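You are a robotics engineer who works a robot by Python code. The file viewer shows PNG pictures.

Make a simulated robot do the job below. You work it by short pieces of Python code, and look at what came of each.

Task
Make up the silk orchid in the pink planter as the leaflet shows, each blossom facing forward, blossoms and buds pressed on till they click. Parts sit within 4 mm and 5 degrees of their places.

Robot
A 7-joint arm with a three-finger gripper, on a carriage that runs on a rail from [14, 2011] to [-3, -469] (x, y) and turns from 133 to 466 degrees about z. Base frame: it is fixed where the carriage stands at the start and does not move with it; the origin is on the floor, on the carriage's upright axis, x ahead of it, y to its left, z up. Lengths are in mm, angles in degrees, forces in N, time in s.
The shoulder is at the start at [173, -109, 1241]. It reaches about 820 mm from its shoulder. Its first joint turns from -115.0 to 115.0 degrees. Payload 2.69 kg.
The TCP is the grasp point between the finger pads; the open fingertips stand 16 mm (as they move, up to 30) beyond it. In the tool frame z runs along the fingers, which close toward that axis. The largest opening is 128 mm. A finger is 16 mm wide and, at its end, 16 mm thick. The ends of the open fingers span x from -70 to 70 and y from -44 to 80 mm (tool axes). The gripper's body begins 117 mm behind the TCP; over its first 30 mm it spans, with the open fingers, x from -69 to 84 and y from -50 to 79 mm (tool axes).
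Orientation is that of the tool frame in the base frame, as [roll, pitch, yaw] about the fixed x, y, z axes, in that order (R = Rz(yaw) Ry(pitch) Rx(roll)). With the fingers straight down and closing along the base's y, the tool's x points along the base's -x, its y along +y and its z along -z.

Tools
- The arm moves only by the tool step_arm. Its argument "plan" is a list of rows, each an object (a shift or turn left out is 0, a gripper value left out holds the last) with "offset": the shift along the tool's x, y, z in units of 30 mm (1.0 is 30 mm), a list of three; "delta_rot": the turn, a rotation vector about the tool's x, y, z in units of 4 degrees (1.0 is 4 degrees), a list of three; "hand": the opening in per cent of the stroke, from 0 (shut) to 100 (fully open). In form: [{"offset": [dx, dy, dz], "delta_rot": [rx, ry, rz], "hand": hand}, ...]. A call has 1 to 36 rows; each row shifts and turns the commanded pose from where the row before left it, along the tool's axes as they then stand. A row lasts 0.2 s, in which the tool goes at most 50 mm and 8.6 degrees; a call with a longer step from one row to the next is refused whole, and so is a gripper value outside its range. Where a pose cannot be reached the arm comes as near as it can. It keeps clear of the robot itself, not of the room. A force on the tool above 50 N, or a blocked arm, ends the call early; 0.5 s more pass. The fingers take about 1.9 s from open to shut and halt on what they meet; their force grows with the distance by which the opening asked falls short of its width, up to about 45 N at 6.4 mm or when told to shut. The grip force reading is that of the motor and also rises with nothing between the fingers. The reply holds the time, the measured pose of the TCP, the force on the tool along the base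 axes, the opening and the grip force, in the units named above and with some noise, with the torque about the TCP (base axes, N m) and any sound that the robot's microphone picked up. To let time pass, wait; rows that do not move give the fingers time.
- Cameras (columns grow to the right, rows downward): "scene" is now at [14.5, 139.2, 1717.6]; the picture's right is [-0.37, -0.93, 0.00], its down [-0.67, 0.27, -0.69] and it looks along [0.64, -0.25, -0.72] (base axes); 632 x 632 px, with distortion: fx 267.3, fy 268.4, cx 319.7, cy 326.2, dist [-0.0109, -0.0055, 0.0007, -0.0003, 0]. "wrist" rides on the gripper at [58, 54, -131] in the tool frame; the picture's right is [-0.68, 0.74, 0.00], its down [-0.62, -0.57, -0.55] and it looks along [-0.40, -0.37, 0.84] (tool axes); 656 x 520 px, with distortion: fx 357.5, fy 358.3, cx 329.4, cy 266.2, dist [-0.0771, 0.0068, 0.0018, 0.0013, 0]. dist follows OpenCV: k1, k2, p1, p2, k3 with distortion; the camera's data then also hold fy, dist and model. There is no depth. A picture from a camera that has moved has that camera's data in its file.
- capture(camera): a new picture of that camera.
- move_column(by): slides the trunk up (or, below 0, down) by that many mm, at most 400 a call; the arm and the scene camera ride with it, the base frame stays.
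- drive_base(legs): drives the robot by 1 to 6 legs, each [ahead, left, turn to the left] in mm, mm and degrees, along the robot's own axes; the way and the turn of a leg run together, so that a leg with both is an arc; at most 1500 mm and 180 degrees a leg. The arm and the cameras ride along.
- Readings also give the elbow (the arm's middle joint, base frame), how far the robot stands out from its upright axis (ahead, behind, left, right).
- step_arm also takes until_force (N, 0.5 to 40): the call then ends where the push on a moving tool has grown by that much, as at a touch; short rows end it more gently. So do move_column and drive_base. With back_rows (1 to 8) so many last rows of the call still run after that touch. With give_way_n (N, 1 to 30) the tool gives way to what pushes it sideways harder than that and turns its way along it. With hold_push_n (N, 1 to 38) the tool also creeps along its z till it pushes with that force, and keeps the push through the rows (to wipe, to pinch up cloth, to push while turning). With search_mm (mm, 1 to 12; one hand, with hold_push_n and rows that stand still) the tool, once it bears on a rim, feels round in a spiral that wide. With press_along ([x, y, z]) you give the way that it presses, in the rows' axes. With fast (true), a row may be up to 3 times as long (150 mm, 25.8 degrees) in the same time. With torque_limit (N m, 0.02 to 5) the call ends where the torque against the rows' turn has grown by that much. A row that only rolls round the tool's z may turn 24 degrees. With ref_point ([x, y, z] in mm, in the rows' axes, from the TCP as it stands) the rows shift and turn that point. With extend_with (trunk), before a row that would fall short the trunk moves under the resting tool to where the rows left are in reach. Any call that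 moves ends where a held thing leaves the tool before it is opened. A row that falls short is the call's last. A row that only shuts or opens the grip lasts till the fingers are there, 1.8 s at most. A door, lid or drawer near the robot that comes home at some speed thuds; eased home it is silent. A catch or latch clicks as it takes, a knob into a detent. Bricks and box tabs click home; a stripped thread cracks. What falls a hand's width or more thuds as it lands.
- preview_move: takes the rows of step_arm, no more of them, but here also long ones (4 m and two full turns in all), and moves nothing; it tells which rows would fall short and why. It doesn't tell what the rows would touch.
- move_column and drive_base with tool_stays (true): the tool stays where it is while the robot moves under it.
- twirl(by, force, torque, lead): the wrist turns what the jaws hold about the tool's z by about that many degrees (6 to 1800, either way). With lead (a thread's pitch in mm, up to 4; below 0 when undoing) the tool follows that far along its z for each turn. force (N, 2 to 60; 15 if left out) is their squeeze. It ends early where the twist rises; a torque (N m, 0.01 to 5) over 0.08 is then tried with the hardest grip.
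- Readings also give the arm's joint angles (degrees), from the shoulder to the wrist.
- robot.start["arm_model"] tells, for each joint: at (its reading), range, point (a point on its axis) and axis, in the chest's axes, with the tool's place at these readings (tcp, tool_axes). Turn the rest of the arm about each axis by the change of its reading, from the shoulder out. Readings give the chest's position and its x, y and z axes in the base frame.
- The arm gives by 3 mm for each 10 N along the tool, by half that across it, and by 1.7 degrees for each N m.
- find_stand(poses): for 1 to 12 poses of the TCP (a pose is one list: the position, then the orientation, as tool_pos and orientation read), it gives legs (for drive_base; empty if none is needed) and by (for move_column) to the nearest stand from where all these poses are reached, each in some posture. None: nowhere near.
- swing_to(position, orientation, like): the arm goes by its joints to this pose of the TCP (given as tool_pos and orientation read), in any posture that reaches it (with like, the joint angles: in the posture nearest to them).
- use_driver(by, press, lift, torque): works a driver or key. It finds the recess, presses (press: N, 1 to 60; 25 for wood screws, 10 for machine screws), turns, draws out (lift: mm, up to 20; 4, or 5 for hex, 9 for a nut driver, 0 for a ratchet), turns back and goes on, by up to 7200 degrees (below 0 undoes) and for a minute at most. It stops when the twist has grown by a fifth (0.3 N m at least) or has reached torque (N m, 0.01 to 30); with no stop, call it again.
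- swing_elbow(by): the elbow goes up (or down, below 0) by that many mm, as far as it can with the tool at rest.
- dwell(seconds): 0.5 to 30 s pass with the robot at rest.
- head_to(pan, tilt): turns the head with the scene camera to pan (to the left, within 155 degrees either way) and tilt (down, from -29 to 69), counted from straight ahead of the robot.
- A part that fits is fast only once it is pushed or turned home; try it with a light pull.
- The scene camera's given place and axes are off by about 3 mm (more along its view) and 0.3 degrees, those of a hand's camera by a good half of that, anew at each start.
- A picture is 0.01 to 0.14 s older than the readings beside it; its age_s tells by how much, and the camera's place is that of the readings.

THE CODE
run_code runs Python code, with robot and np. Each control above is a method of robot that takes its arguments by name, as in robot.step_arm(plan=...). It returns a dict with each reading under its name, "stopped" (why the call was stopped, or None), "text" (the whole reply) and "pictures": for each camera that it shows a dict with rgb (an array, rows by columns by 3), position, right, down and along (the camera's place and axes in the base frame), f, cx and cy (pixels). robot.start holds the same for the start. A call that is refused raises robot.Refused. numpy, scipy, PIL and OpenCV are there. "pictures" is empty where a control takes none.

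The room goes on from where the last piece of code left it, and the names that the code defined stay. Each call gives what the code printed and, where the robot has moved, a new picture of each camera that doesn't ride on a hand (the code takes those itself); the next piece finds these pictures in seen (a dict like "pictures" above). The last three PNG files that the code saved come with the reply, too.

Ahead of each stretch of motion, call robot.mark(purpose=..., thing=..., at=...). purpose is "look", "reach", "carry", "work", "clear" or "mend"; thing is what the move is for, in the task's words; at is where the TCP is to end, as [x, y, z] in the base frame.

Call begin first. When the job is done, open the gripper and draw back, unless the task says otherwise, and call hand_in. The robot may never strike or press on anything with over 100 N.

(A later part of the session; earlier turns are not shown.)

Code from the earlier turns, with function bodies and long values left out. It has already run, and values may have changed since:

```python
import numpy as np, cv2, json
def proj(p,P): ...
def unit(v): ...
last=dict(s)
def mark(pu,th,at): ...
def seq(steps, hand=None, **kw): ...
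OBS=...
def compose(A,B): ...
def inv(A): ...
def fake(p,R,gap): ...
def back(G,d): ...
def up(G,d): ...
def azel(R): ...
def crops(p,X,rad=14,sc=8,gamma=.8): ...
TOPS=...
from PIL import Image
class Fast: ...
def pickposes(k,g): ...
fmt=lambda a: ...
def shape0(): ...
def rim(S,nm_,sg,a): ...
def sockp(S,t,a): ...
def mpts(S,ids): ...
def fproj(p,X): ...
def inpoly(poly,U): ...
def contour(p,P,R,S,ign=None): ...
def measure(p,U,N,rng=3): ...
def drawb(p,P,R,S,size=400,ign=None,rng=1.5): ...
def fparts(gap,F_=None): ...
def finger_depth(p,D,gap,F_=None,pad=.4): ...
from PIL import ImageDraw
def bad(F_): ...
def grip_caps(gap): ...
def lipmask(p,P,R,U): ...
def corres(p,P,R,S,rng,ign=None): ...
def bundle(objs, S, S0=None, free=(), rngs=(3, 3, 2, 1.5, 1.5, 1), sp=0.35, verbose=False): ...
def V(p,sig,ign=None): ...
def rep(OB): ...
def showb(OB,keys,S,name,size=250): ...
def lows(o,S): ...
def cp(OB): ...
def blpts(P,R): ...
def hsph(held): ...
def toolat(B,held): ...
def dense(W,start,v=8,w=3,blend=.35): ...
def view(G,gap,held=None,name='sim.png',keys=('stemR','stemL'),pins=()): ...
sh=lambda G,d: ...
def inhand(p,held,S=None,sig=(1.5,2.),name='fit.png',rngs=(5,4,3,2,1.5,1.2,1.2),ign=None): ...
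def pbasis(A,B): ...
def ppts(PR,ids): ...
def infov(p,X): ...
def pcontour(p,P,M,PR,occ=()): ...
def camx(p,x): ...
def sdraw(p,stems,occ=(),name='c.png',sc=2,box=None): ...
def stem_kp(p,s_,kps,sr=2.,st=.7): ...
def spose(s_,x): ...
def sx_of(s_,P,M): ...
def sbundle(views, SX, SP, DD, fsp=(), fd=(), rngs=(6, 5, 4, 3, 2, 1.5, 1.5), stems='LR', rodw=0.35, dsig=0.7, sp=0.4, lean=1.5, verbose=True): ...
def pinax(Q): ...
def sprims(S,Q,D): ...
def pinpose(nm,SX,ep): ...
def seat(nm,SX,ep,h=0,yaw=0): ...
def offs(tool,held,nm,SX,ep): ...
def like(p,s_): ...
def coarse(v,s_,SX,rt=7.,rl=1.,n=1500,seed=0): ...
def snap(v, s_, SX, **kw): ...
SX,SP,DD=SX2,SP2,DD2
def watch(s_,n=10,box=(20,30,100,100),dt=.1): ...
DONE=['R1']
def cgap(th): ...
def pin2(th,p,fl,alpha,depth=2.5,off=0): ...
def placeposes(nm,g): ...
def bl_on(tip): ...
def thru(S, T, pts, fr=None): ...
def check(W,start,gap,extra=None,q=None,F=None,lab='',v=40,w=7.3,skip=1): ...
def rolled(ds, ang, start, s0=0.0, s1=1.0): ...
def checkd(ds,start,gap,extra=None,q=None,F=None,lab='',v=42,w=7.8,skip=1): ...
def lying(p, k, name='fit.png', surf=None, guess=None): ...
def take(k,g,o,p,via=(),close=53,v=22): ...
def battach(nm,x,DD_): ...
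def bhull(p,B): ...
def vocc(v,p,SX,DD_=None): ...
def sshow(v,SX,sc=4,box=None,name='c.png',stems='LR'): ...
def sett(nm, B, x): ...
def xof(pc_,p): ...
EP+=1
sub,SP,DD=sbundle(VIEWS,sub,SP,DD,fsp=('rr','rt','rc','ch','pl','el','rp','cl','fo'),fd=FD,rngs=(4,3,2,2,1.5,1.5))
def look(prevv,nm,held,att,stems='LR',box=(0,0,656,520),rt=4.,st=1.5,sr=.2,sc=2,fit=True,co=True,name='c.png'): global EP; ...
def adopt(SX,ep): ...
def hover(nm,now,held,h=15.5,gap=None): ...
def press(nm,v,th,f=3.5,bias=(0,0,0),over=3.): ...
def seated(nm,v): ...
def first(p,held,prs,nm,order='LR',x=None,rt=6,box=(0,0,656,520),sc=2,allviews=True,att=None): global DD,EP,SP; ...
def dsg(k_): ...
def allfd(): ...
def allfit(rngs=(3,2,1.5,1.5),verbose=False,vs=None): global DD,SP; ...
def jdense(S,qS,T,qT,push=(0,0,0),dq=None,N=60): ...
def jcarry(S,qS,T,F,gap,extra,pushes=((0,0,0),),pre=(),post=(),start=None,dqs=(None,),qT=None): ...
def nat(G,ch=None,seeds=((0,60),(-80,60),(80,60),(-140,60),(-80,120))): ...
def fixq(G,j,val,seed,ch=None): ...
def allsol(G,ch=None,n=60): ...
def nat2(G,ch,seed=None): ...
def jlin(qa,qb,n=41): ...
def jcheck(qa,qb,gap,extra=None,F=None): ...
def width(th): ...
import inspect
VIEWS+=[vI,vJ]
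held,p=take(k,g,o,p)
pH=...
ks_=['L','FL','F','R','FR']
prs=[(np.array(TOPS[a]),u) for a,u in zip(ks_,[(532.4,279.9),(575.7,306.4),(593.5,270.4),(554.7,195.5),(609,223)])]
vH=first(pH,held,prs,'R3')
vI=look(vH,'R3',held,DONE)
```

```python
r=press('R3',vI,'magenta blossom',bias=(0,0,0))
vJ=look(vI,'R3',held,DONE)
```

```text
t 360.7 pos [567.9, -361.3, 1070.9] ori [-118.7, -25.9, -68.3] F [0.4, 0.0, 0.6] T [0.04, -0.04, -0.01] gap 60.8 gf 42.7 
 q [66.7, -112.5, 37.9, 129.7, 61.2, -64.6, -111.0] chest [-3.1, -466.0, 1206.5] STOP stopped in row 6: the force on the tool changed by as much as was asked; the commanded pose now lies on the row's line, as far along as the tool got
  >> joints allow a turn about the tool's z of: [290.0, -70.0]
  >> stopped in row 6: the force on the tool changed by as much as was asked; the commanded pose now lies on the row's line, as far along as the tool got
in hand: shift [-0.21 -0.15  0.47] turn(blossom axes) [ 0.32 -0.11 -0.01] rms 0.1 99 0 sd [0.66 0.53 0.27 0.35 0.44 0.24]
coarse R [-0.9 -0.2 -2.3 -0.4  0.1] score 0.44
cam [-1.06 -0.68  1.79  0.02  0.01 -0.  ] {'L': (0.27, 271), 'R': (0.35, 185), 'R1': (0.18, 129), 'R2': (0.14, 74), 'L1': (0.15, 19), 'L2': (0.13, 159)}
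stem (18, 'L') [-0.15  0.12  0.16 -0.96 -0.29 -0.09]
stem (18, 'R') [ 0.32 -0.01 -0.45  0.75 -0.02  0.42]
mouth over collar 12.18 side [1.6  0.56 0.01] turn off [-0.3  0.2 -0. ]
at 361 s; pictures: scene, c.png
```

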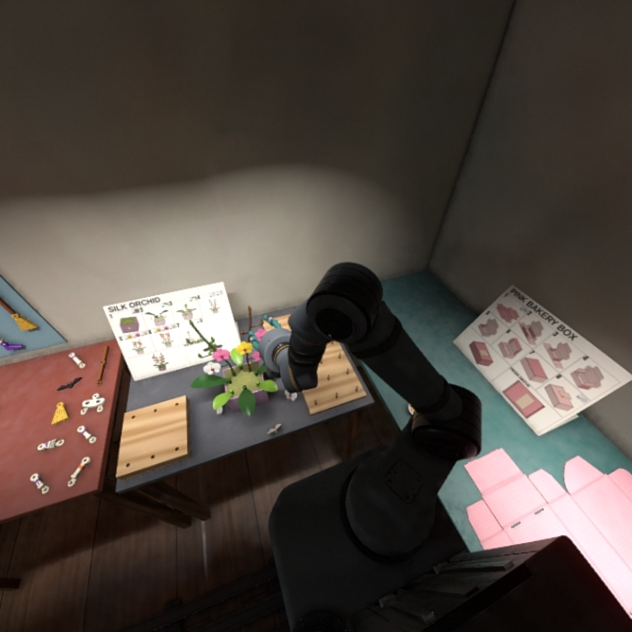

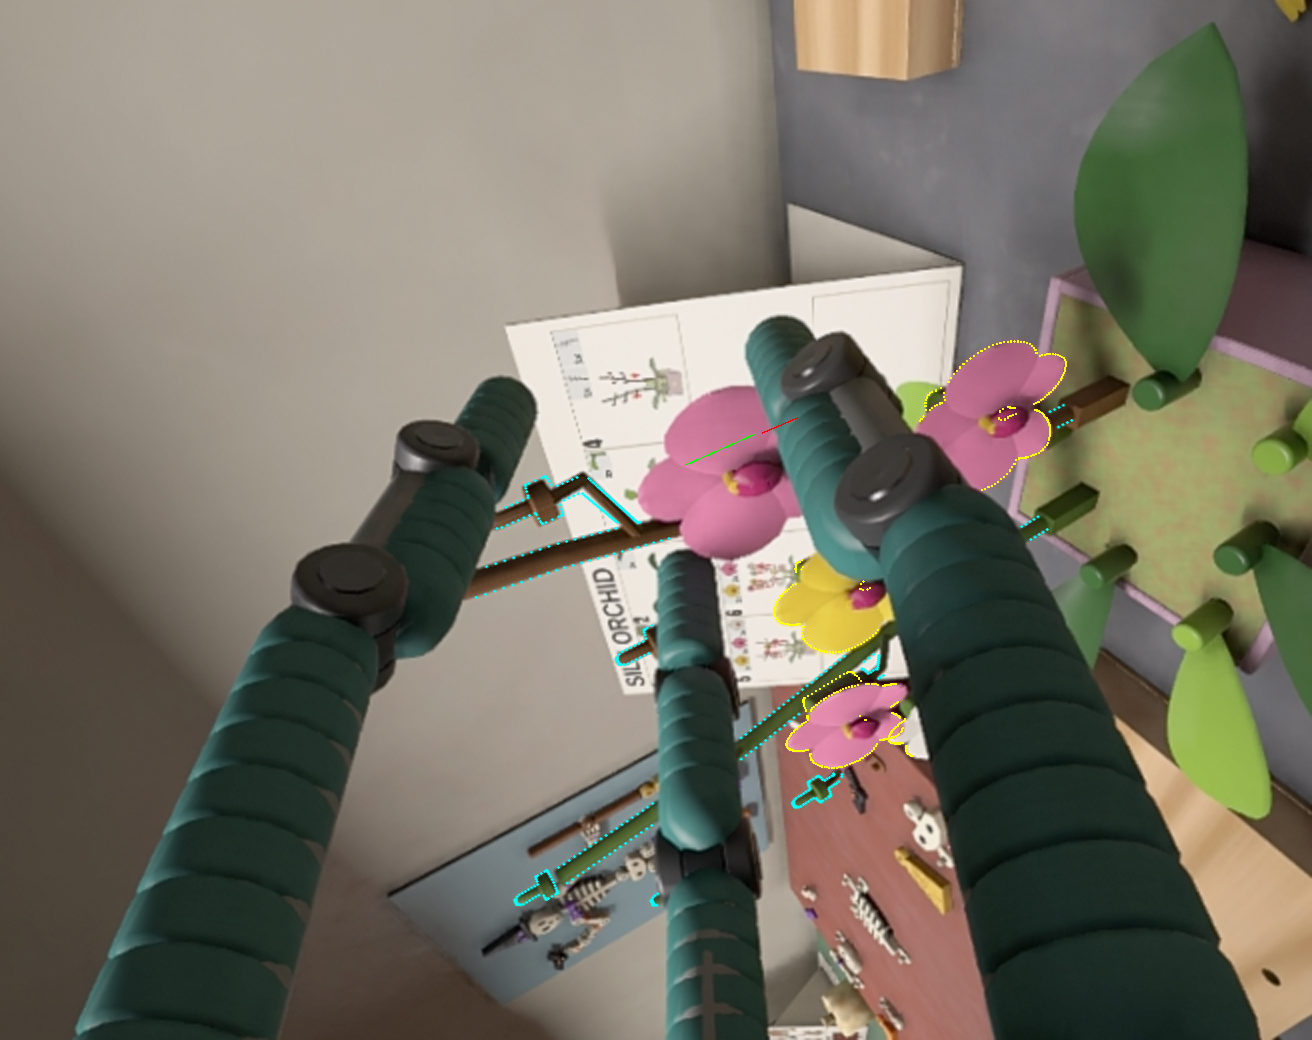

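```python
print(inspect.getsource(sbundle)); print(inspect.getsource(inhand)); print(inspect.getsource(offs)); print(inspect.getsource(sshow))
sshow(vI,SX,box=(220,160,560,400),sc=4,name='a.png'); sshow(vJ,SX,box=(220,160,560,400),sc=4,name='b.png')
print(vJ['p']['along'], vJ['p']['position'], pinpose('R3',SX,EP))
```

```text
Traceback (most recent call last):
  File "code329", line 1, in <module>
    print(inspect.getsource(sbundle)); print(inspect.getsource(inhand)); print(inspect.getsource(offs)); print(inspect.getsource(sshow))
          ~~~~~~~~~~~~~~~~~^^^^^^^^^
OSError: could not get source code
at 361 s; pictures: none, as the robot has not moved
```

```python
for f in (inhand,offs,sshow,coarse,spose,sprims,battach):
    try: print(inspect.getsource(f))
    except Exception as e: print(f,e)
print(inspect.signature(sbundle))
sshow(vI,SX,box=(220,160,560,400),sc=4,name='a.png'); sshow(vJ,SX,box=(220,160,560,400),sc=4,name='b.png')
print(vJ['p']['along'], vJ['p']['position'], pinpose('R3',SX,EP)); print(SP)
```

```text
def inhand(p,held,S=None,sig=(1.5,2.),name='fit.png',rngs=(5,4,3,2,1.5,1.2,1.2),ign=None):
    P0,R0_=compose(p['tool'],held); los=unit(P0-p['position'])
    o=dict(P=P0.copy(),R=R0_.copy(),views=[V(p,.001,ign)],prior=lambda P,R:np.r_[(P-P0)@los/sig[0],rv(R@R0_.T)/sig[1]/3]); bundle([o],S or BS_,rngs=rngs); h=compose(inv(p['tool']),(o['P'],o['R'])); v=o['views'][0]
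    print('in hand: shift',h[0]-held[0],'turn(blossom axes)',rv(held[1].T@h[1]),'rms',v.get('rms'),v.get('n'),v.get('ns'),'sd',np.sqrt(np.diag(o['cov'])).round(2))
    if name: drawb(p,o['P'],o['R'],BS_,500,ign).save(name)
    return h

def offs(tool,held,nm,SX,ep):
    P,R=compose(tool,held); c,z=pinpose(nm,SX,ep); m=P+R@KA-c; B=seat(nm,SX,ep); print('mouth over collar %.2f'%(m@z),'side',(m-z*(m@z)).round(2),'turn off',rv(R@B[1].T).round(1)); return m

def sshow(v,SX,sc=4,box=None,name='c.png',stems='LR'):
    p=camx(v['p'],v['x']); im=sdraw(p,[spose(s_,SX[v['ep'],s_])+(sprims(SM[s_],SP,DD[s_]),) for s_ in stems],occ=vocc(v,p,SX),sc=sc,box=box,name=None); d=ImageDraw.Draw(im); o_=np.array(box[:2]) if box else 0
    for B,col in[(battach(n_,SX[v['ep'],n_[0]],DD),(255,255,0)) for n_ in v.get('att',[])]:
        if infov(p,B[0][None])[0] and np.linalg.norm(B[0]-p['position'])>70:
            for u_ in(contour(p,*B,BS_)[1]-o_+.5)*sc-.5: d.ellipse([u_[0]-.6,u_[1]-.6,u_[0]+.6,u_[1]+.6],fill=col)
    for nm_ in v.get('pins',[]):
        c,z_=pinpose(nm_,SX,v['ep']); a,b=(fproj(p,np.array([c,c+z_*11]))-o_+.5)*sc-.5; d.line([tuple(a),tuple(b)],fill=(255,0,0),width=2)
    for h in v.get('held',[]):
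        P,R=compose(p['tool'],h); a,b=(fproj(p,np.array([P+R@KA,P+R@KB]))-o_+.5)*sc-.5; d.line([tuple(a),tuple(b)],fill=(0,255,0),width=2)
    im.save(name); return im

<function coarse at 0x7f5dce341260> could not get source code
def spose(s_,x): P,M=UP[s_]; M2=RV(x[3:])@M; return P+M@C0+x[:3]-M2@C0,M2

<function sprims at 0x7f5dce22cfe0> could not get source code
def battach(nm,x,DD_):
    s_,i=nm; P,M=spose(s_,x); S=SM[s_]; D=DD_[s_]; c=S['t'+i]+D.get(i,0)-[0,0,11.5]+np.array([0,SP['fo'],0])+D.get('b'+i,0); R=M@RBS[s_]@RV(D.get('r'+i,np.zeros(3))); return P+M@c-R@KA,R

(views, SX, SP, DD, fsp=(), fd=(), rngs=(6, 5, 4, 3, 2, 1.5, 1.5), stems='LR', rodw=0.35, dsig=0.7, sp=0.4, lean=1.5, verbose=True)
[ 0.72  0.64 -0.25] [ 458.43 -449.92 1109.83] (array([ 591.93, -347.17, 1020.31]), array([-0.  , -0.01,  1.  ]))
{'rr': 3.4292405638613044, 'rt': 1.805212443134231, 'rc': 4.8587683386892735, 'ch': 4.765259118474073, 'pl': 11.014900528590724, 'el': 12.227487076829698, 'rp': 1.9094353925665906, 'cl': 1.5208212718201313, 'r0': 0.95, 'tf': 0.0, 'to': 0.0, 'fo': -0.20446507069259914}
at 361 s; pictures: a.png, b.png
```

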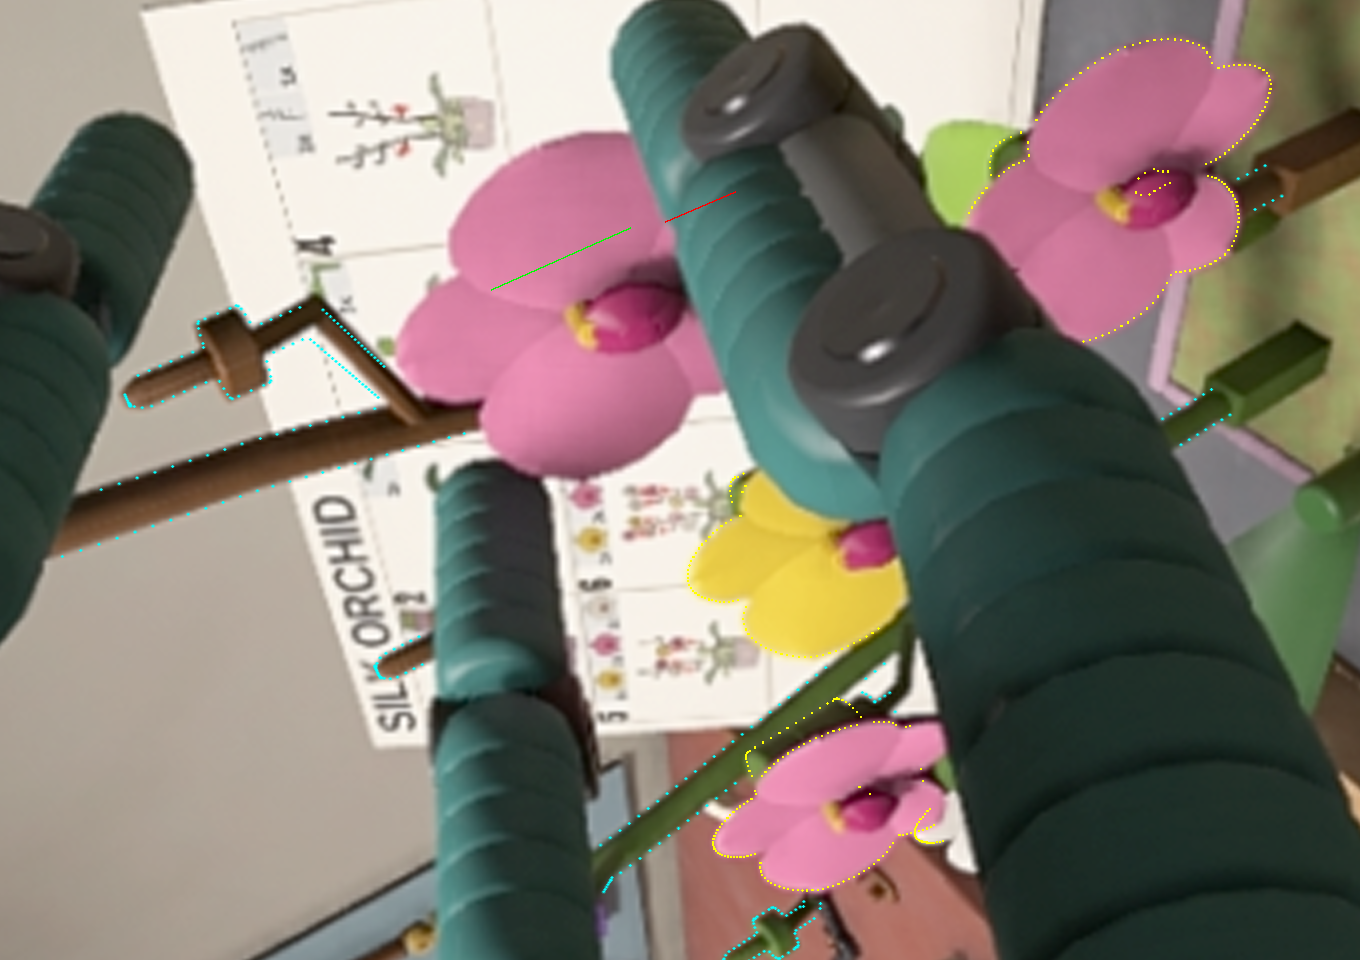

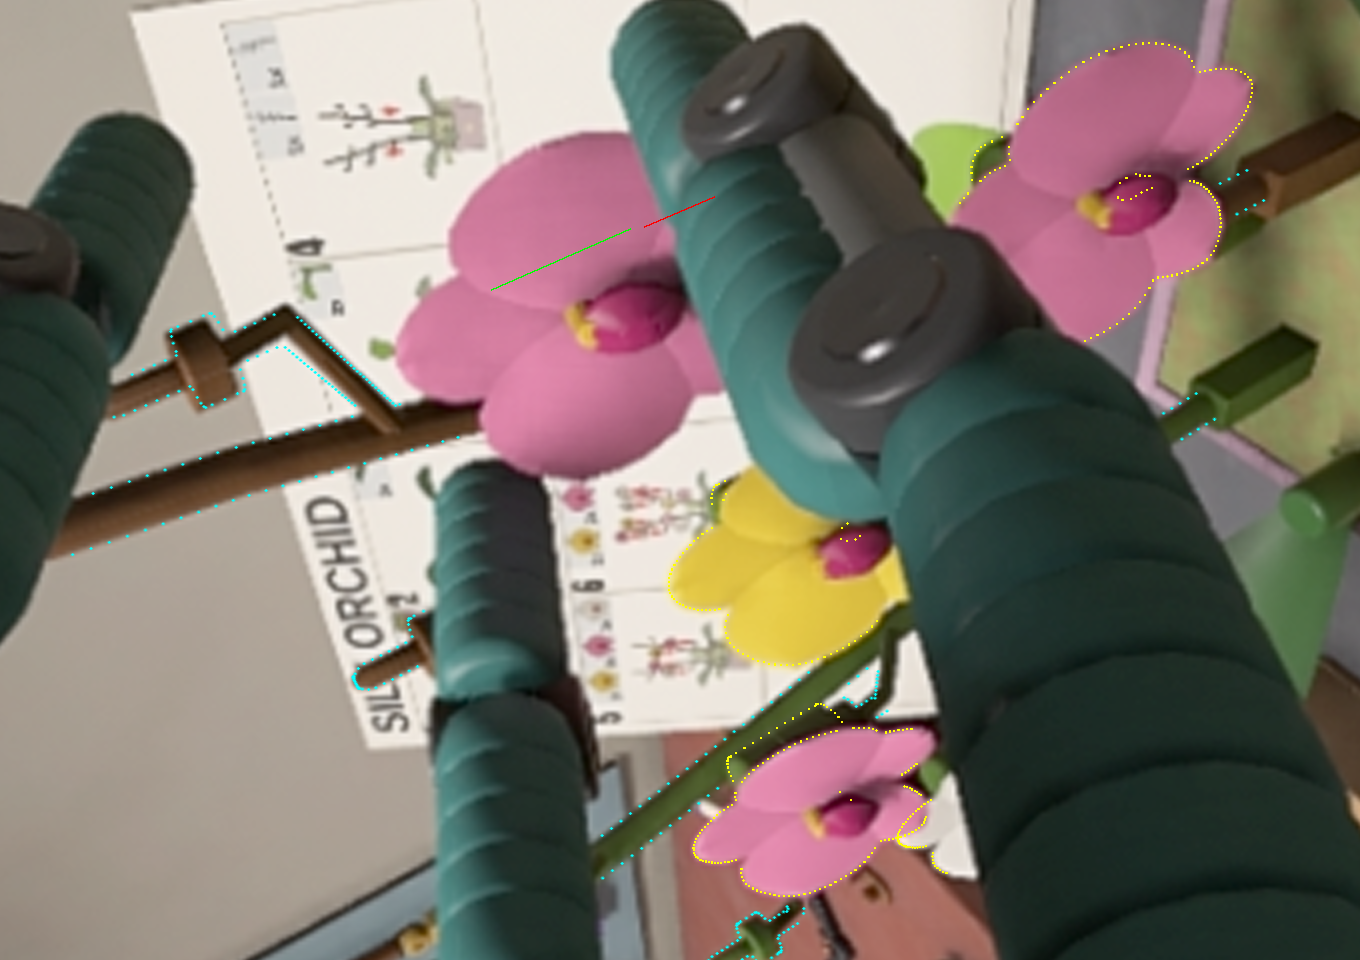

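```python
mark('mend','magenta blossom',vJ['tool'][0]+[-2,-1,-12])
r=seq([(0,0,1.5),(-.8,-.6,1.5)])
vK=look(vJ,'R3',held,DONE,box=(220,160,560,400),sc=4)
```

```text
t 361.5 pos [568.5, -360.9, 1074.9] ori [-118.8, -25.9, -68.2] F [0.6, 0.7, -0.4] T [-0.02, -0.02, 0.02] gap 60.8 gf 43.3 
 q [66.4, -112.2, 37.1, 129.9, 61.3, -63.9, -111.8] chest [-2.9, -465.9, 1206.6]  
  >> joints allow a turn about the tool's z of: [290.0, -70.0]
in hand: shift [-0.07 -0.06  0.17] turn(blossom axes) [ 0.38 -0.25  0.06] rms 0.11 99 0 sd [0.68 0.55 0.28 0.35 0.45 0.24]
coarse R [ 0.7  0.8  2.2 -0.6  0. ] score 0.48
cam [-0.04  0.55 -1.78 -0.07  0.09  0.02] {'L': (0.28, 242), 'R': (0.5, 178), 'R1': (0.13, 135), 'R2': (0.16, 74), 'L1': (0.17, 10), 'L2': (0.17, 140)}
stem (19, 'L') [-0.02  0.19  0.33 -1.18 -0.27 -0.04]
stem (19, 'R') [ 0.03 -0.28 -0.05  0.41  0.13  0.41]
mouth over collar 15.32 side [ 1.68 -0.28 -0.01] turn off [-0.2 -0.  -0.1]
at 362 s; pictures: scene, c.png
```

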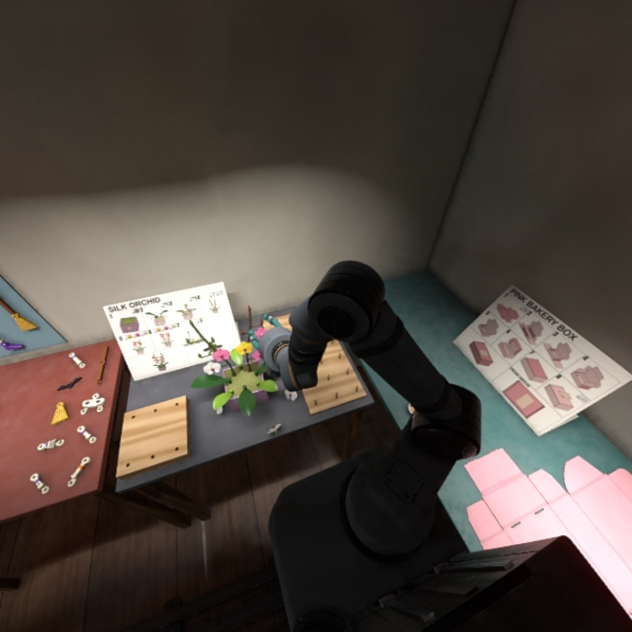

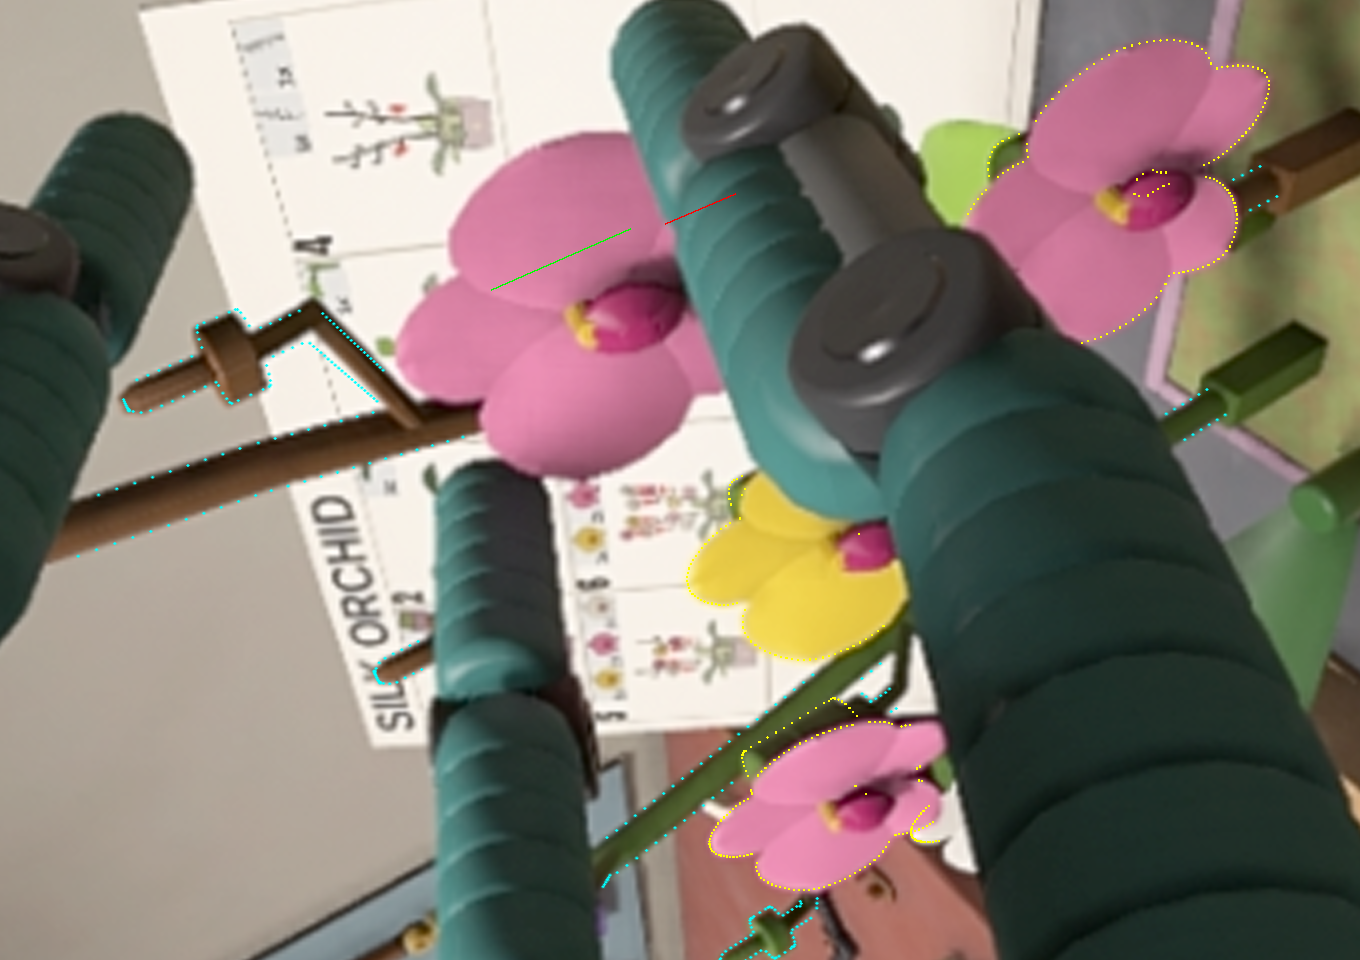

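```python
r=seq([(-2.0,-.1,-1.2),(0,0,-1.8)])
vL=look(vK,'R3',held,DONE,box=(220,160,560,400),sc=4)
```

```text
t 362.3 pos [567.0, -360.9, 1071.7] ori [-118.8, -25.9, -68.3] F [-0.8, -0.3, 0.7] T [0.02, 0.01, -0.01] gap 60.8 gf 43.1 
 q [66.7, -112.9, 37.6, 130.1, 61.6, -64.7, -110.9] chest [-2.9, -465.9, 1206.6]  
  >> joints allow a turn about the tool's z of: [290.0, -70.0]
in hand: shift [-0.16 -0.11  0.35] turn(blossom axes) [ 0.34 -0.16  0.03] rms 0.09 99 0 sd [0.66 0.53 0.27 0.33 0.44 0.24]
coarse R [ 0.4 -0.1 -0.1 -0.4  0.2] score 0.46
cam [-0.5  -0.14  0.03 -0.01  0.05 -0.02] {'L': (0.27, 272), 'R': (0.34, 184), 'R1': (0.17, 128), 'R2': (0.17, 74), 'L1': (0.07, 21), 'L2': (0.16, 169)}
stem (20, 'L') [-0.27  0.11  0.08 -1.09 -0.28 -0.1 ]
stem (20, 'R') [ 0.35 -0.09 -0.09  0.65 -0.1   0.48]
mouth over collar 12.80 side [-0.86  0.41  0.  ] turn off [-0.4  0.3 -0. ]
at 362 s; pictures: scene, c.png
```

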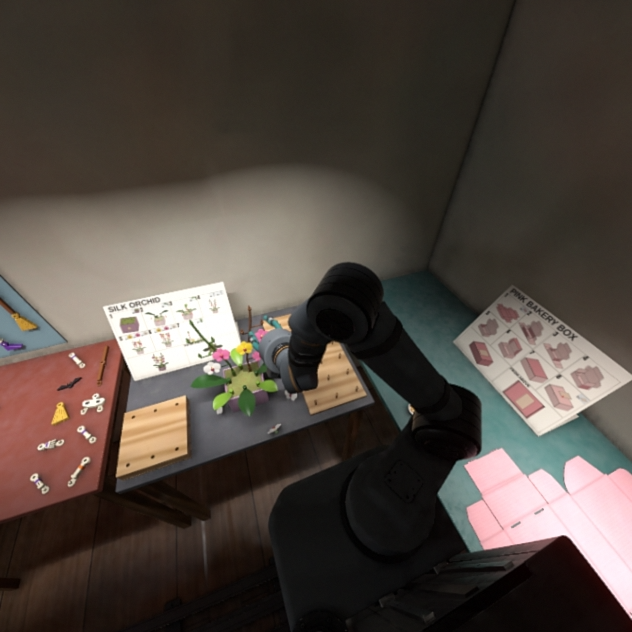

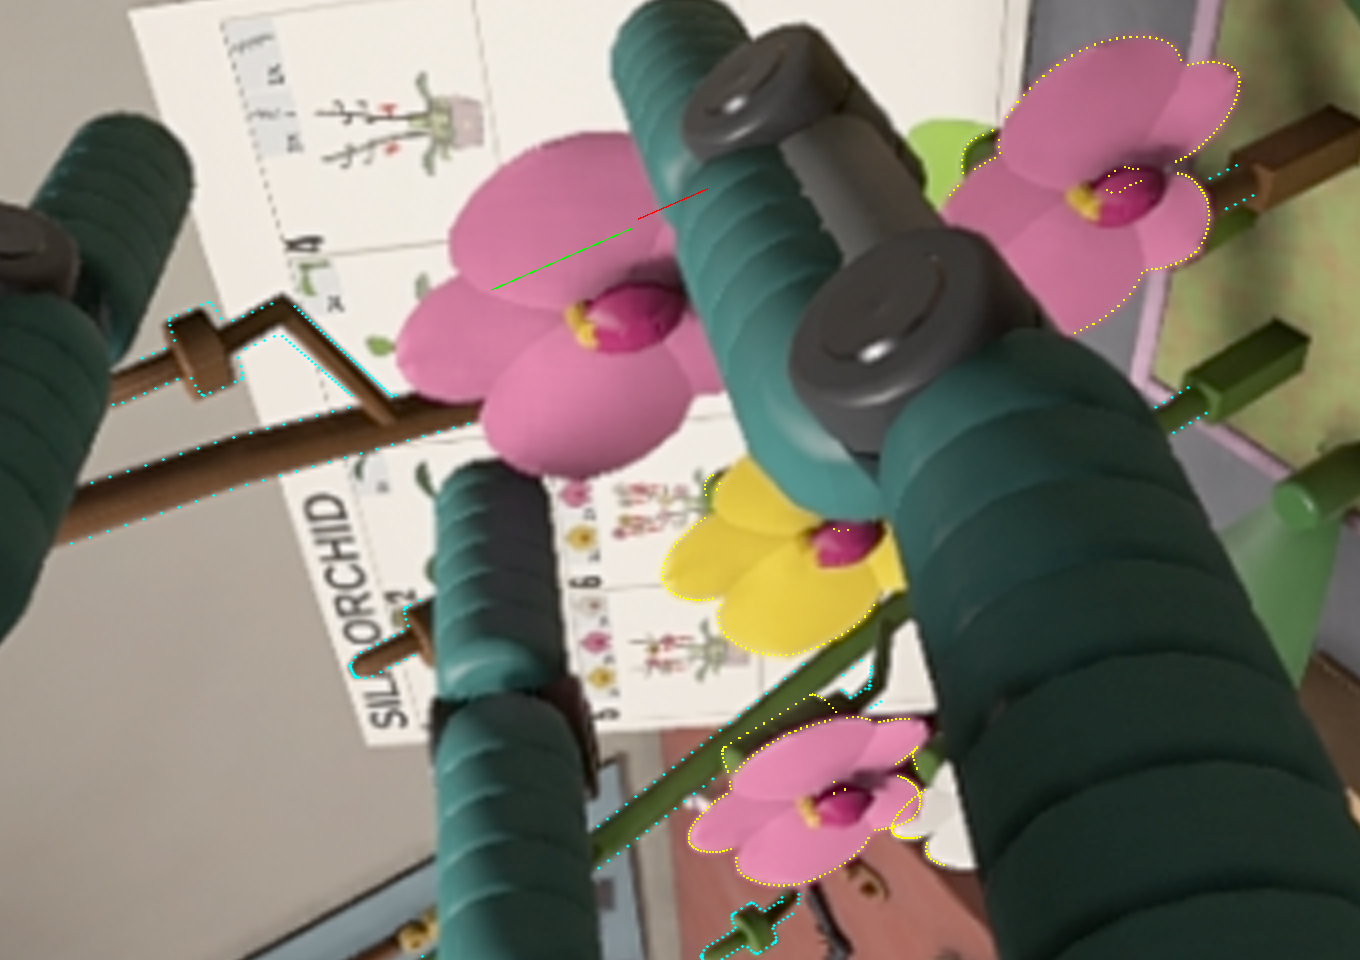

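```python
r=press('R3',vL,'magenta blossom',bias=(-.58,-.35,0))
vJ=look(vL,'R3',held,DONE,box=(220,160,560,400),sc=4)
```

```text
t 364.5 pos [566.9, -360.9, 1060.3] ori [-118.3, -26.0, -68.4] F [-0.5, 0.8, 0.3] T [-0.02, 0.02, 0.0] gap 60.8 gf 43.0 
 q [67.3, -113.4, 40.3, 129.7, 61.1, -67.1, -108.1] chest [-3.0, -465.9, 1206.5] STOP stopped in row 8: the force on the tool changed by as much as was asked; the commanded pose now lies on the row's line, as far along as the tool got
  >> joints allow a turn about the tool's z of: [290.0, -70.0]
  >> heard: snap
  >> stopped in row 8: the force on the tool changed by as much as was asked; the commanded pose now lies on the row's line, as far along as the tool got
in hand: shift [-0.06 -0.05  0.11] turn(blossom axes) [ 0.39 -0.25  0.11] rms 0.1 99 0 sd [0.66 0.53 0.26 0.35 0.43 0.24]
coarse R [-0.5  2.2 -0.4 -0.5  0.4] score 0.39
cam [ 0.85 -0.71  0.42 -0.03 -0.08 -0.12] {'L': (0.23, 317), 'R': (0.3, 205), 'R1': (0.17, 104), 'R2': (0.3, 95), 'L1': (0.18, 45), 'L2': (0.18, 184)}
stem (21, 'L') [-0.26  0.02 -0.   -0.97 -0.48 -0.12]
stem (21, 'R') [ 0.12  0.09 -0.07  0.5  -0.03  0.58]
mouth over collar 1.52 side [-1.5  -0.36 -0.  ] turn off [-0.2 -0.2 -0.1]
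at 364 s; pictures: scene, c.png
```

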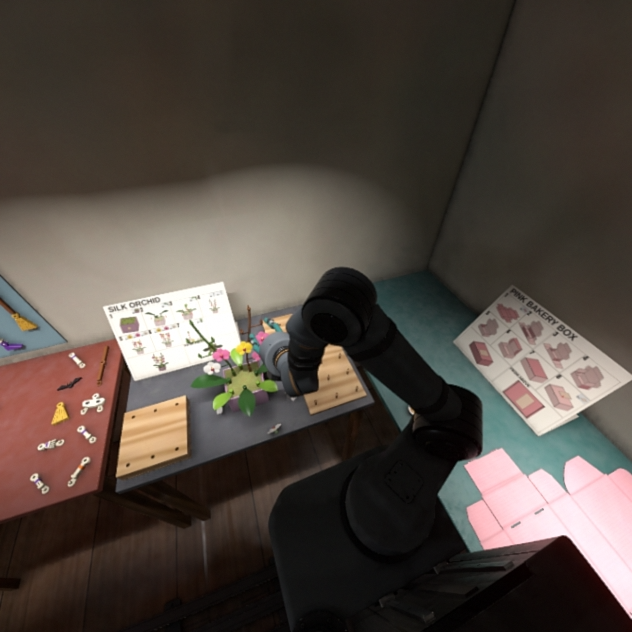

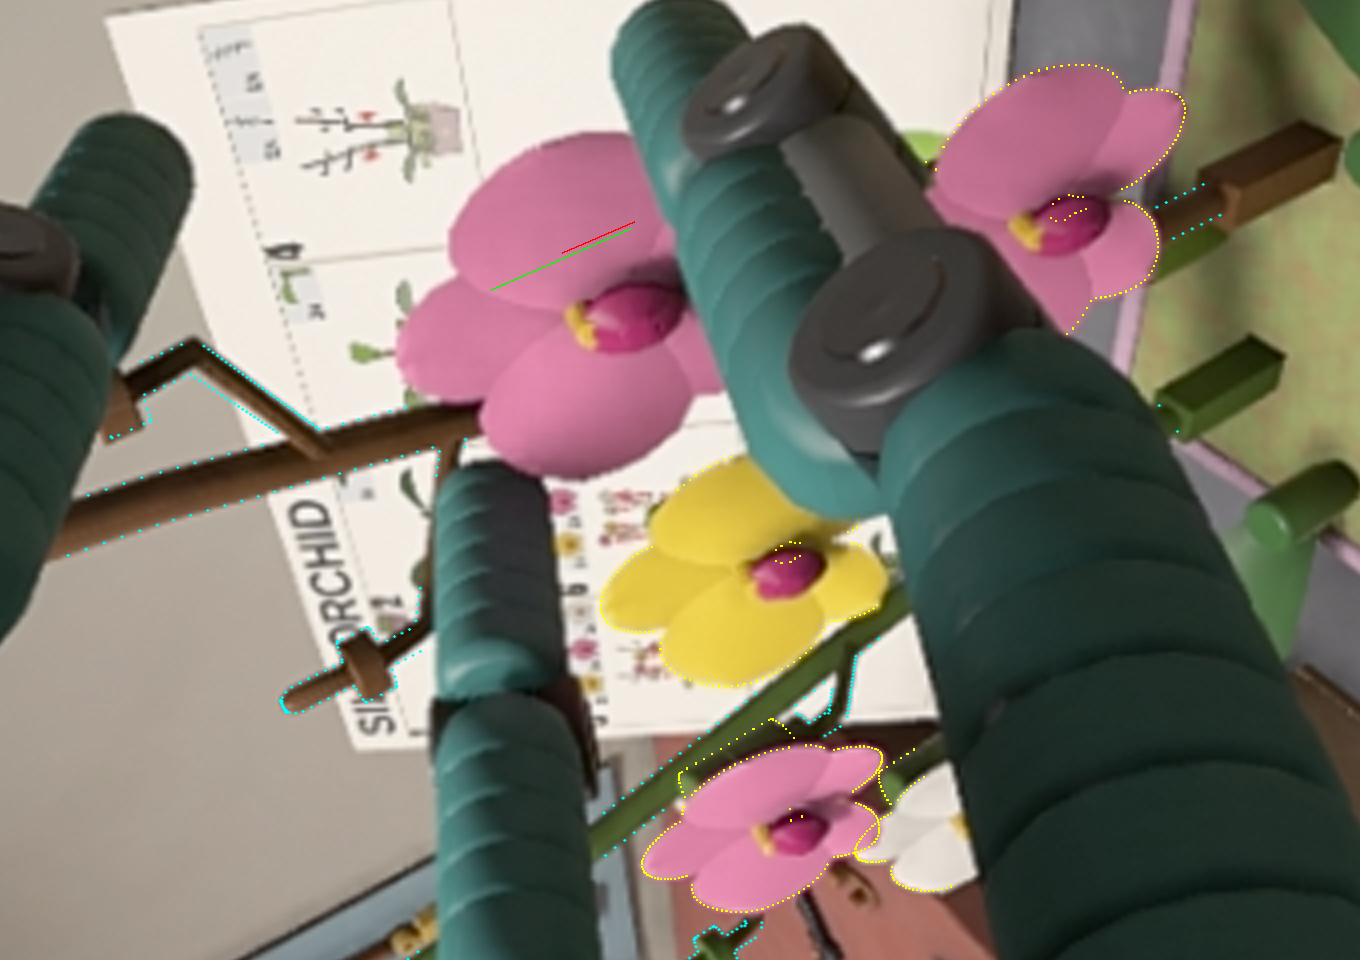

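```python
los=unit(inv(vJ['tool'])[1]@(compose(vJ['tool'],vJ['h'])[0]-camx(vJ['p'],vJ['x'])['position'])); vJ['h']=(vJ['h'][0]+1.8*los,vJ['h'][1]); offs(vJ['tool'],vJ['h'],'R3',SX,EP)
seated('R3',vJ); VIEWS+=[vI,vJ]; now=vJ['tool']; qn=np.array(last['joint angles'],float)
def ev(k,nm,opts,als=(90,330,210),ch=None,n=30):
    Fp=Fast([a for a in OBS if a!=k]); Fa=Fast(list(OBS))
    for th,pp,fl in opts:
      for al in als:
        g=pin2(th,pp,fl,al); G,A=pickposes(k,g); H,B,C_=placeposes(nm,g)
        print((th,pp,fl,al),'G',G[0].round(),np.round(azel(G[1])),Fp.why(A,67,n=2),'H',H[0].round(),np.round(azel(H[1])),Fa.why(B,64,n=1),Fa.why(C_+[H],59,n=2))
        if al==als[0]:
            for lab,X_ in(('pick',G),('place',H)):
                S_=[s for s in allsol(X_,ch,n=n) if s[1][1]<20]; print('    ',lab,[s[:2] for s in S_ if s[1][5]<0][:2],[s[:2] for s in S_ if s[1][5]>0][:2])
ev('w3','L3',[(13,62,-1),(13,52,1)])
```

```text
mouth over collar 0.85 side [-0.21  0.7   0.01] turn off [-0.2 -0.2 -0.1]
R3 seated off [-0.7   0.21  0.85] [ 0.2 -0.7 -0. ]
(13, 62, -1, 90) G [ 417. -308.  805.] [-143.   83.] [(8.0, 'leafF', 'k2_90', 2), (9.5, 'table', 'tip210', 0)] H [ 556. -154. 1049.] [140.  70.] [(9.2, 'L2', 'tip330', 0)] [(9.1, 'L2', 'tip330', 2), (11.9, 'stemL', 'tip330', 1)]
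     pick [(35, [46, -93, 62, 112, 59, -2, 59]), (35, [45, -92, 62, 112, 50, -2, 68])] [(36, [47, -94, 62, 111, -92, 2, -152]), (36, [52, -99, 63, 107, -23, 4, 137])]
     place [] [(65, [2, -55, 47, 68, -45, 81, -54]), (62, [5, -59, 49, 64, -45, 83, -55])]
(13, 62, -1, 330) G [ 417. -308.  805.] [-143.   83.] [(8.0, 'leafF', 'k2_330', 2), (9.5, 'table', 'tip90', 0)] H [ 556. -154. 1049.] [140.  70.] [(9.2, 'L2', 'tip210', 0)] [(9.1, 'L2', 'tip210', 2), (11.9, 'stemL', 'tip210', 1)]
(13, 62, -1, 210) G [ 417. -308.  805.] [-143.   83.] [(8.0, 'leafF', 'k2_210', 2), (9.5, 'table', 'tip330', 0)] H [ 556. -154. 1049.] [140.  70.] [(9.2, 'L2', 'tip90', 0)] [(9.1, 'L2', 'tip90', 2), (11.9, 'stemL', 'tip90', 1)]
(13, 52, 1, 90) G [ 385. -320.  804.] [-10.  86.] [(9.6, 'table', 'tip330', 0), (16.5, 'leafF', 'k2_210', 2)] H [ 588. -150. 1060.] [155.  62.] [(8.5, 'L2', 'tip210', 0)] [(7.9, 'stemL', 'mid90', 2), (9.3, 'L2', 'tip210', 2)]
     pick [(27, [30, -75, 61, 120, -112, -4, 48]), (27, [29, -74, 61, 120, -109, -4, 46])] [(30, [60, -105, 65, 97, 3, 23, -80]), (28, [62, -107, 66, 95, 2, 25, -80])]
     place [(7, [-50, 13, 35, 93, 157, -52, -18]), (6, [-34, -9, 35, 93, 158, -55, -12])] [(65, [7, -63, 48, 67, -52, 76, 134]), (62, [10, -66, 49, 64, -53, 78, 132])]
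(13, 52, 1, 330) G [ 385. -320.  804.] [-10.  86.] [(9.6, 'table', 'tip210', 0), (16.5, 'leafF', 'k2_90', 2)] H [ 588. -150. 1060.] [155.  62.] [(8.5, 'L2', 'tip90', 0)] [(7.9, 'stemL', 'mid330', 2), (9.3, 'L2', 'tip90', 2)]
(13, 52, 1, 210) G [ 385. -320.  804.] [-10.  86.] [(9.6, 'table', 'tip90', 0), (16.5, 'leafF', 'k2_330', 2)] H [ 588. -150. 1060.] [155.  62.] [(8.5, 'L2', 'tip330', 0)] [(7.9, 'stemL', 'mid210', 2), (9.3, 'L2', 'tip330', 2)]
at 364 s; pictures: none, as the robot has not moved
```

```python
def views(nm,opts,h=15,name='a.png'):
    ims=[]
    for o_ in opts:
        g=pin2(*o_); H=placeposes(nm,g)[0]; im=view(up(H,h),58,held=inv(g),keys=('stemR','stemL')+tuple(DONE),pins=[nm]); f_=fake(*up(H,h),58); los=unit(pinpose(nm,SX,EP)[0]+[0,0,11]-f_['position'])
        ImageDraw.Draw(im).text((5,5),str(o_)+' los '+str(los.round(2))); ims.append(im)
    W_=Image.new('RGB',(656*min(3,len(ims)),520*((len(ims)+2)//3)))
    for i,im in enumerate(ims): W_.paste(im,(656*(i%3),520*(i//3)))
    W_.save(name)
views('L3',[(13,52,1,a) for a in(90,330,210)]+[(13,62,-1,a) for a in(90,330,210)])
```

```text
at 364 s; pictures: a.png
```

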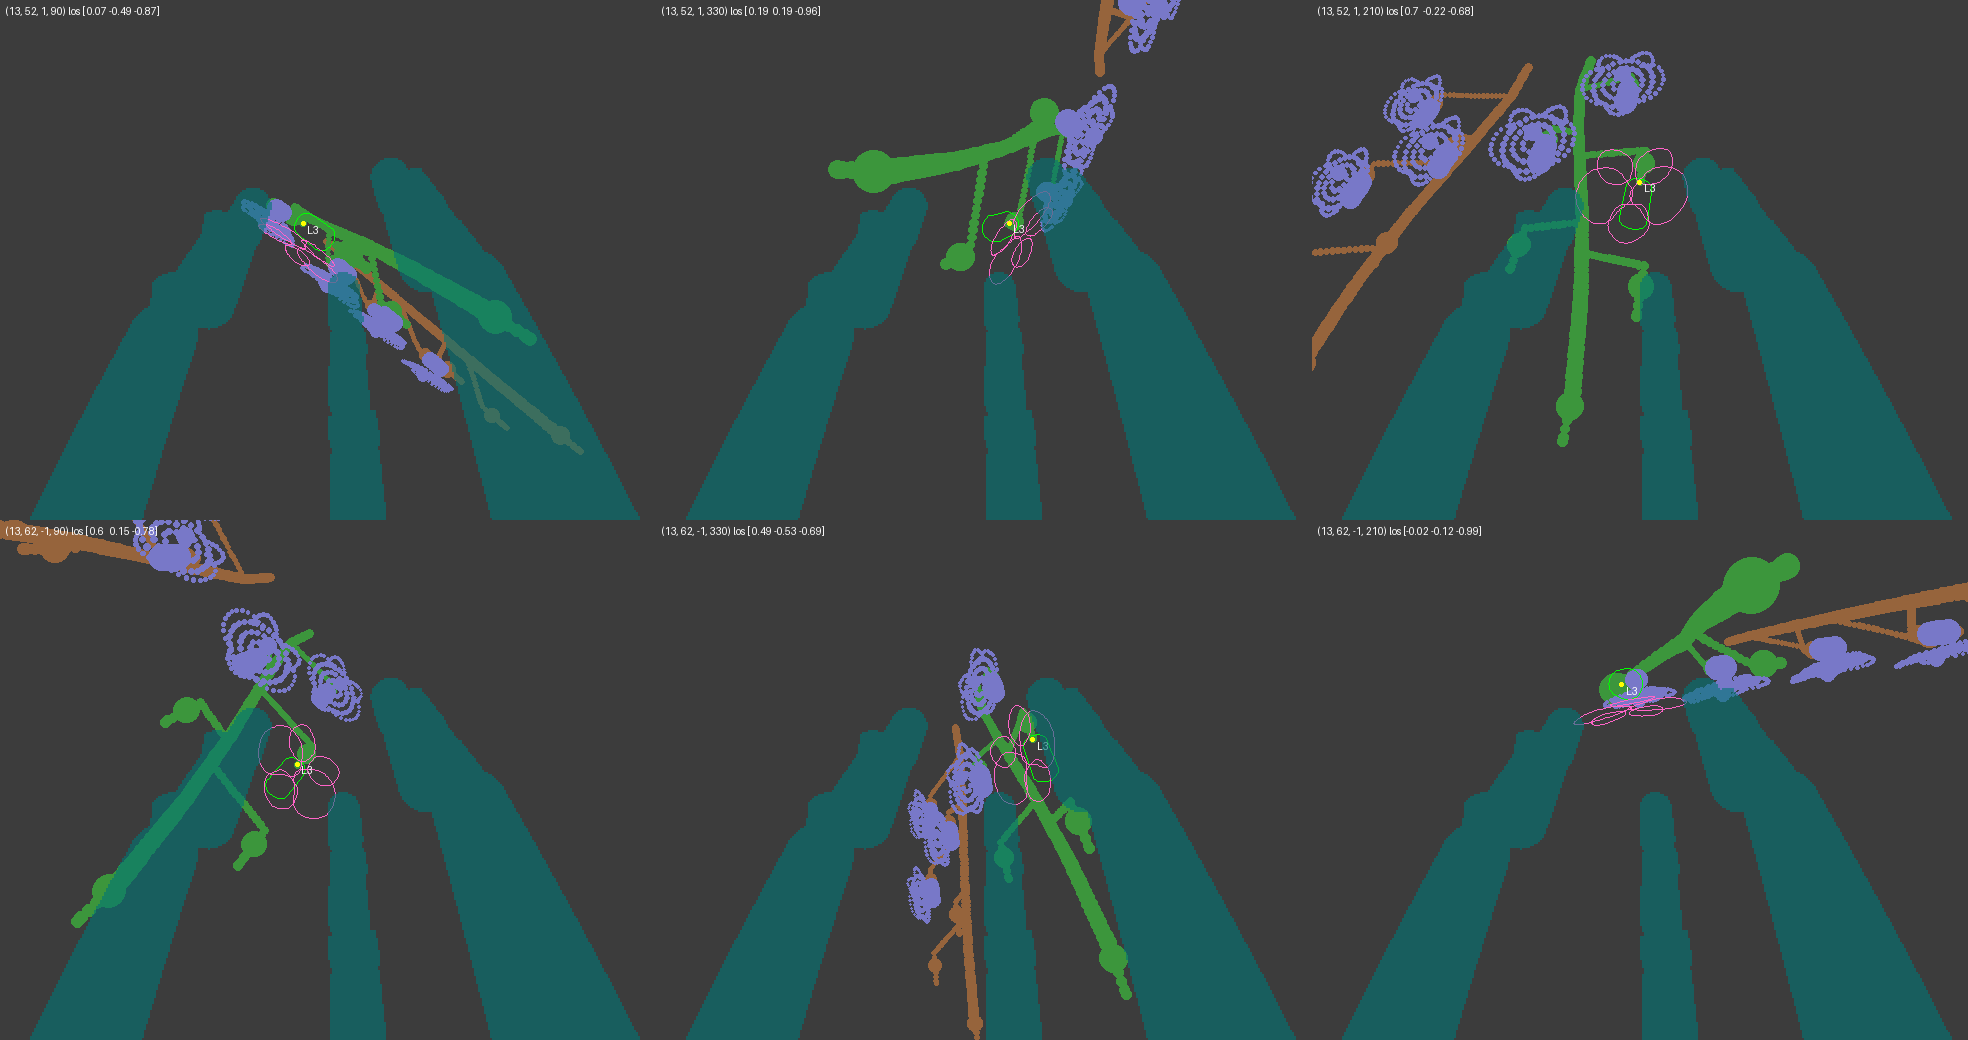

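```python
k,nm='w3','L3'; g=pin2(13,52,1,330); G,A=pickposes(k,g); H,B,C_=placeposes(nm,g); T=back(G,45); Fa=Fast(list(OBS)); Fp=Fast([a for a in OBS if a!=k])
print('release',[(gp,Fast([a for a in OBS if a!='R3']).why([now],gp,n=1)) for gp in (61,64,67)])
for d in [(-36,-8,8),(-36,-14,14),(-34,-10,20),(-36,0,14)]:
    B1=sh(now,d); print(d,Fa.why(dense([B1],now,v=3),66,n=3))
for lab,X_ in(('T',T),('G',G)):
    print(lab,[s[:2] for s in allsol(X_,n=60) if s[1][1]<20])
```

```text
release [(61, [(6.2, 'stemR', 'tip330', 0)]), (64, [(6.7, 'stemR', 'tip330', 0)]), (67, [(7.4, 'stemR', 'tip330', 0)])]
(-36, -8, 8) [(3.1, 'R3', 'tip210', 0), (7.2, 'stemR', 'tip330', 0), (99.0, 'table', 'wrist', 0)]
(-36, -14, 14) [(3.1, 'R3', 'tip210', 0), (7.4, 'stemR', 'tip330', 0), (99.0, 'table', 'wrist', 0)]
(-34, -10, 20) [(3.3, 'R3', 'tip210', 0), (7.2, 'stemR', 'tip330', 0), (99.0, 'table', 'wrist', 0)]
(-36, 0, 14) [(3.5, 'R3', 'tip210', 0), (5.2, 'stemR', 'tip330', 5), (99.0, 'table', 'wrist', 0)]
T [(39, [50, -95, 55, 108, 4, 22, 40]), (38, [51, -97, 56, 107, 3, 23, 40]), (33, [43, -89, 54, 114, 8, 17, 39]), (32, [41, -86, 53, 115, 9, 16, 38]), (31, [59, -104, 57, 101, 0, 28, 40]), (29, [62, -106, 58, 98, -1, 30, 40]), (29, [62, -106, 58, 98, -1, 30, 40]), (22, [28, -73, 51, 125, 25, 8, 25]), (22, [28, -73, 51, 125, 25, 8, 25]), (19, [24, -67, 51, 128, 39, 5, 11]), (19, [23, -66, 51, 128, 44, 5, 7]), (19, [23, -66, 51, 128, -133, -5, -172]), (17, [26, -70, 51, 126, -147, -7, -156]), (17, [20, -62, 51, 130, 66, 4, -16]), (15, [16, -58, 50, 132, 99, 3, -50]), (13, [14, -55, 50, 134, 117, 4, -69]), (13, [13, -54, 50, 134, -56, -4, 108]), (13, [13, -53, 50, 134, -53, -4, 105]), (13, [13, -53, 50, 134, 128, 4, -80]), (12, [12, -52, 50, 135, 131, 4, -83]), (11, [83, -124, 65, 79, -7, 44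, 35]), (10, [7, -45, 50, 137, -29, -6, 80]), (6, [-4, -29, 50, 141, -13, -11, 60]), (3, [-24, 5, 50, 144, -6, -13, 41]), (1, [42, -87, 54, 114, -163, -17, -133]), (0, [97, -135, 70, 65, -11, 55, 30]), (0, [45, -90, 54, 112, -164, -18, -131]), (0, [81, -122, 64, 81, -164, -43, -122]), (0, [81, -122, 64, 81, -164, -43, -122])]
G [(40, [50, -95, 63, 105, 9, 16, 39]), (38, [44, -90, 62, 109, 13, 13, 36]), (36, [54, -99, 64, 102, 6, 19, 40]), (35, [55, -100, 64, 101, 6, 20, 40]), (32, [37, -83, 61, 115, 26, 8, 25]), (31, [36, -82, 61, 116, 29, 7, 23]), (31, [59, -104, 65, 97, 3, 23, 40]), (29, [32, -77, 61, 118, -131, -5, -172]), (28, [32, -77, 61, 119, 48, 5, 4]), (27, [63, -108, 66, 93, 1, 26, 40]), (27, [29, -74, 61, 120, 68, 4, -16]), (26, [64, -109, 67, 93, 1, 27, 40]), (25, [26, -71, 60, 122, 102, 4, -50]), (23, [24, -68, 60, 124, 120, 4, -69]), (23, [24, -68, 60, 124, -52, -4, 108]), (23, [23, -67, 60, 124, -48, -5, 103]), (22, [23, -66, 60, 125, 132, 5, -81]), (22, [22, -66, 60, 125, 134, 5, -83]), (19, [17, -60, 60, 128, -25, -8, 80]), (18, [35, -81, 61, 116, -146, -7, -156]), (18, [36, -81, 61, 116, -146, -7, -155]), (11, [0, -35, 61, 136, -6, -17, 59]), (10, [84, -125, 72, 75, -6, 41, 36]), (9, [-7, -24, 61, 138, -4, -19, 54]), (7, [-23, 4, 61, 140, -1, -21, 40]), (2, [47, -93, 63, 107, -162, -14, -135]), (0, [87, -127, 73, 72, -164, -43, -123]), (0, [53, -98, 64, 103, -164, -18, -131]), (0, [97, -135, 77, 62, -9, 51, 32])]
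at 364 s; pictures: none, as the robot has not moved
```

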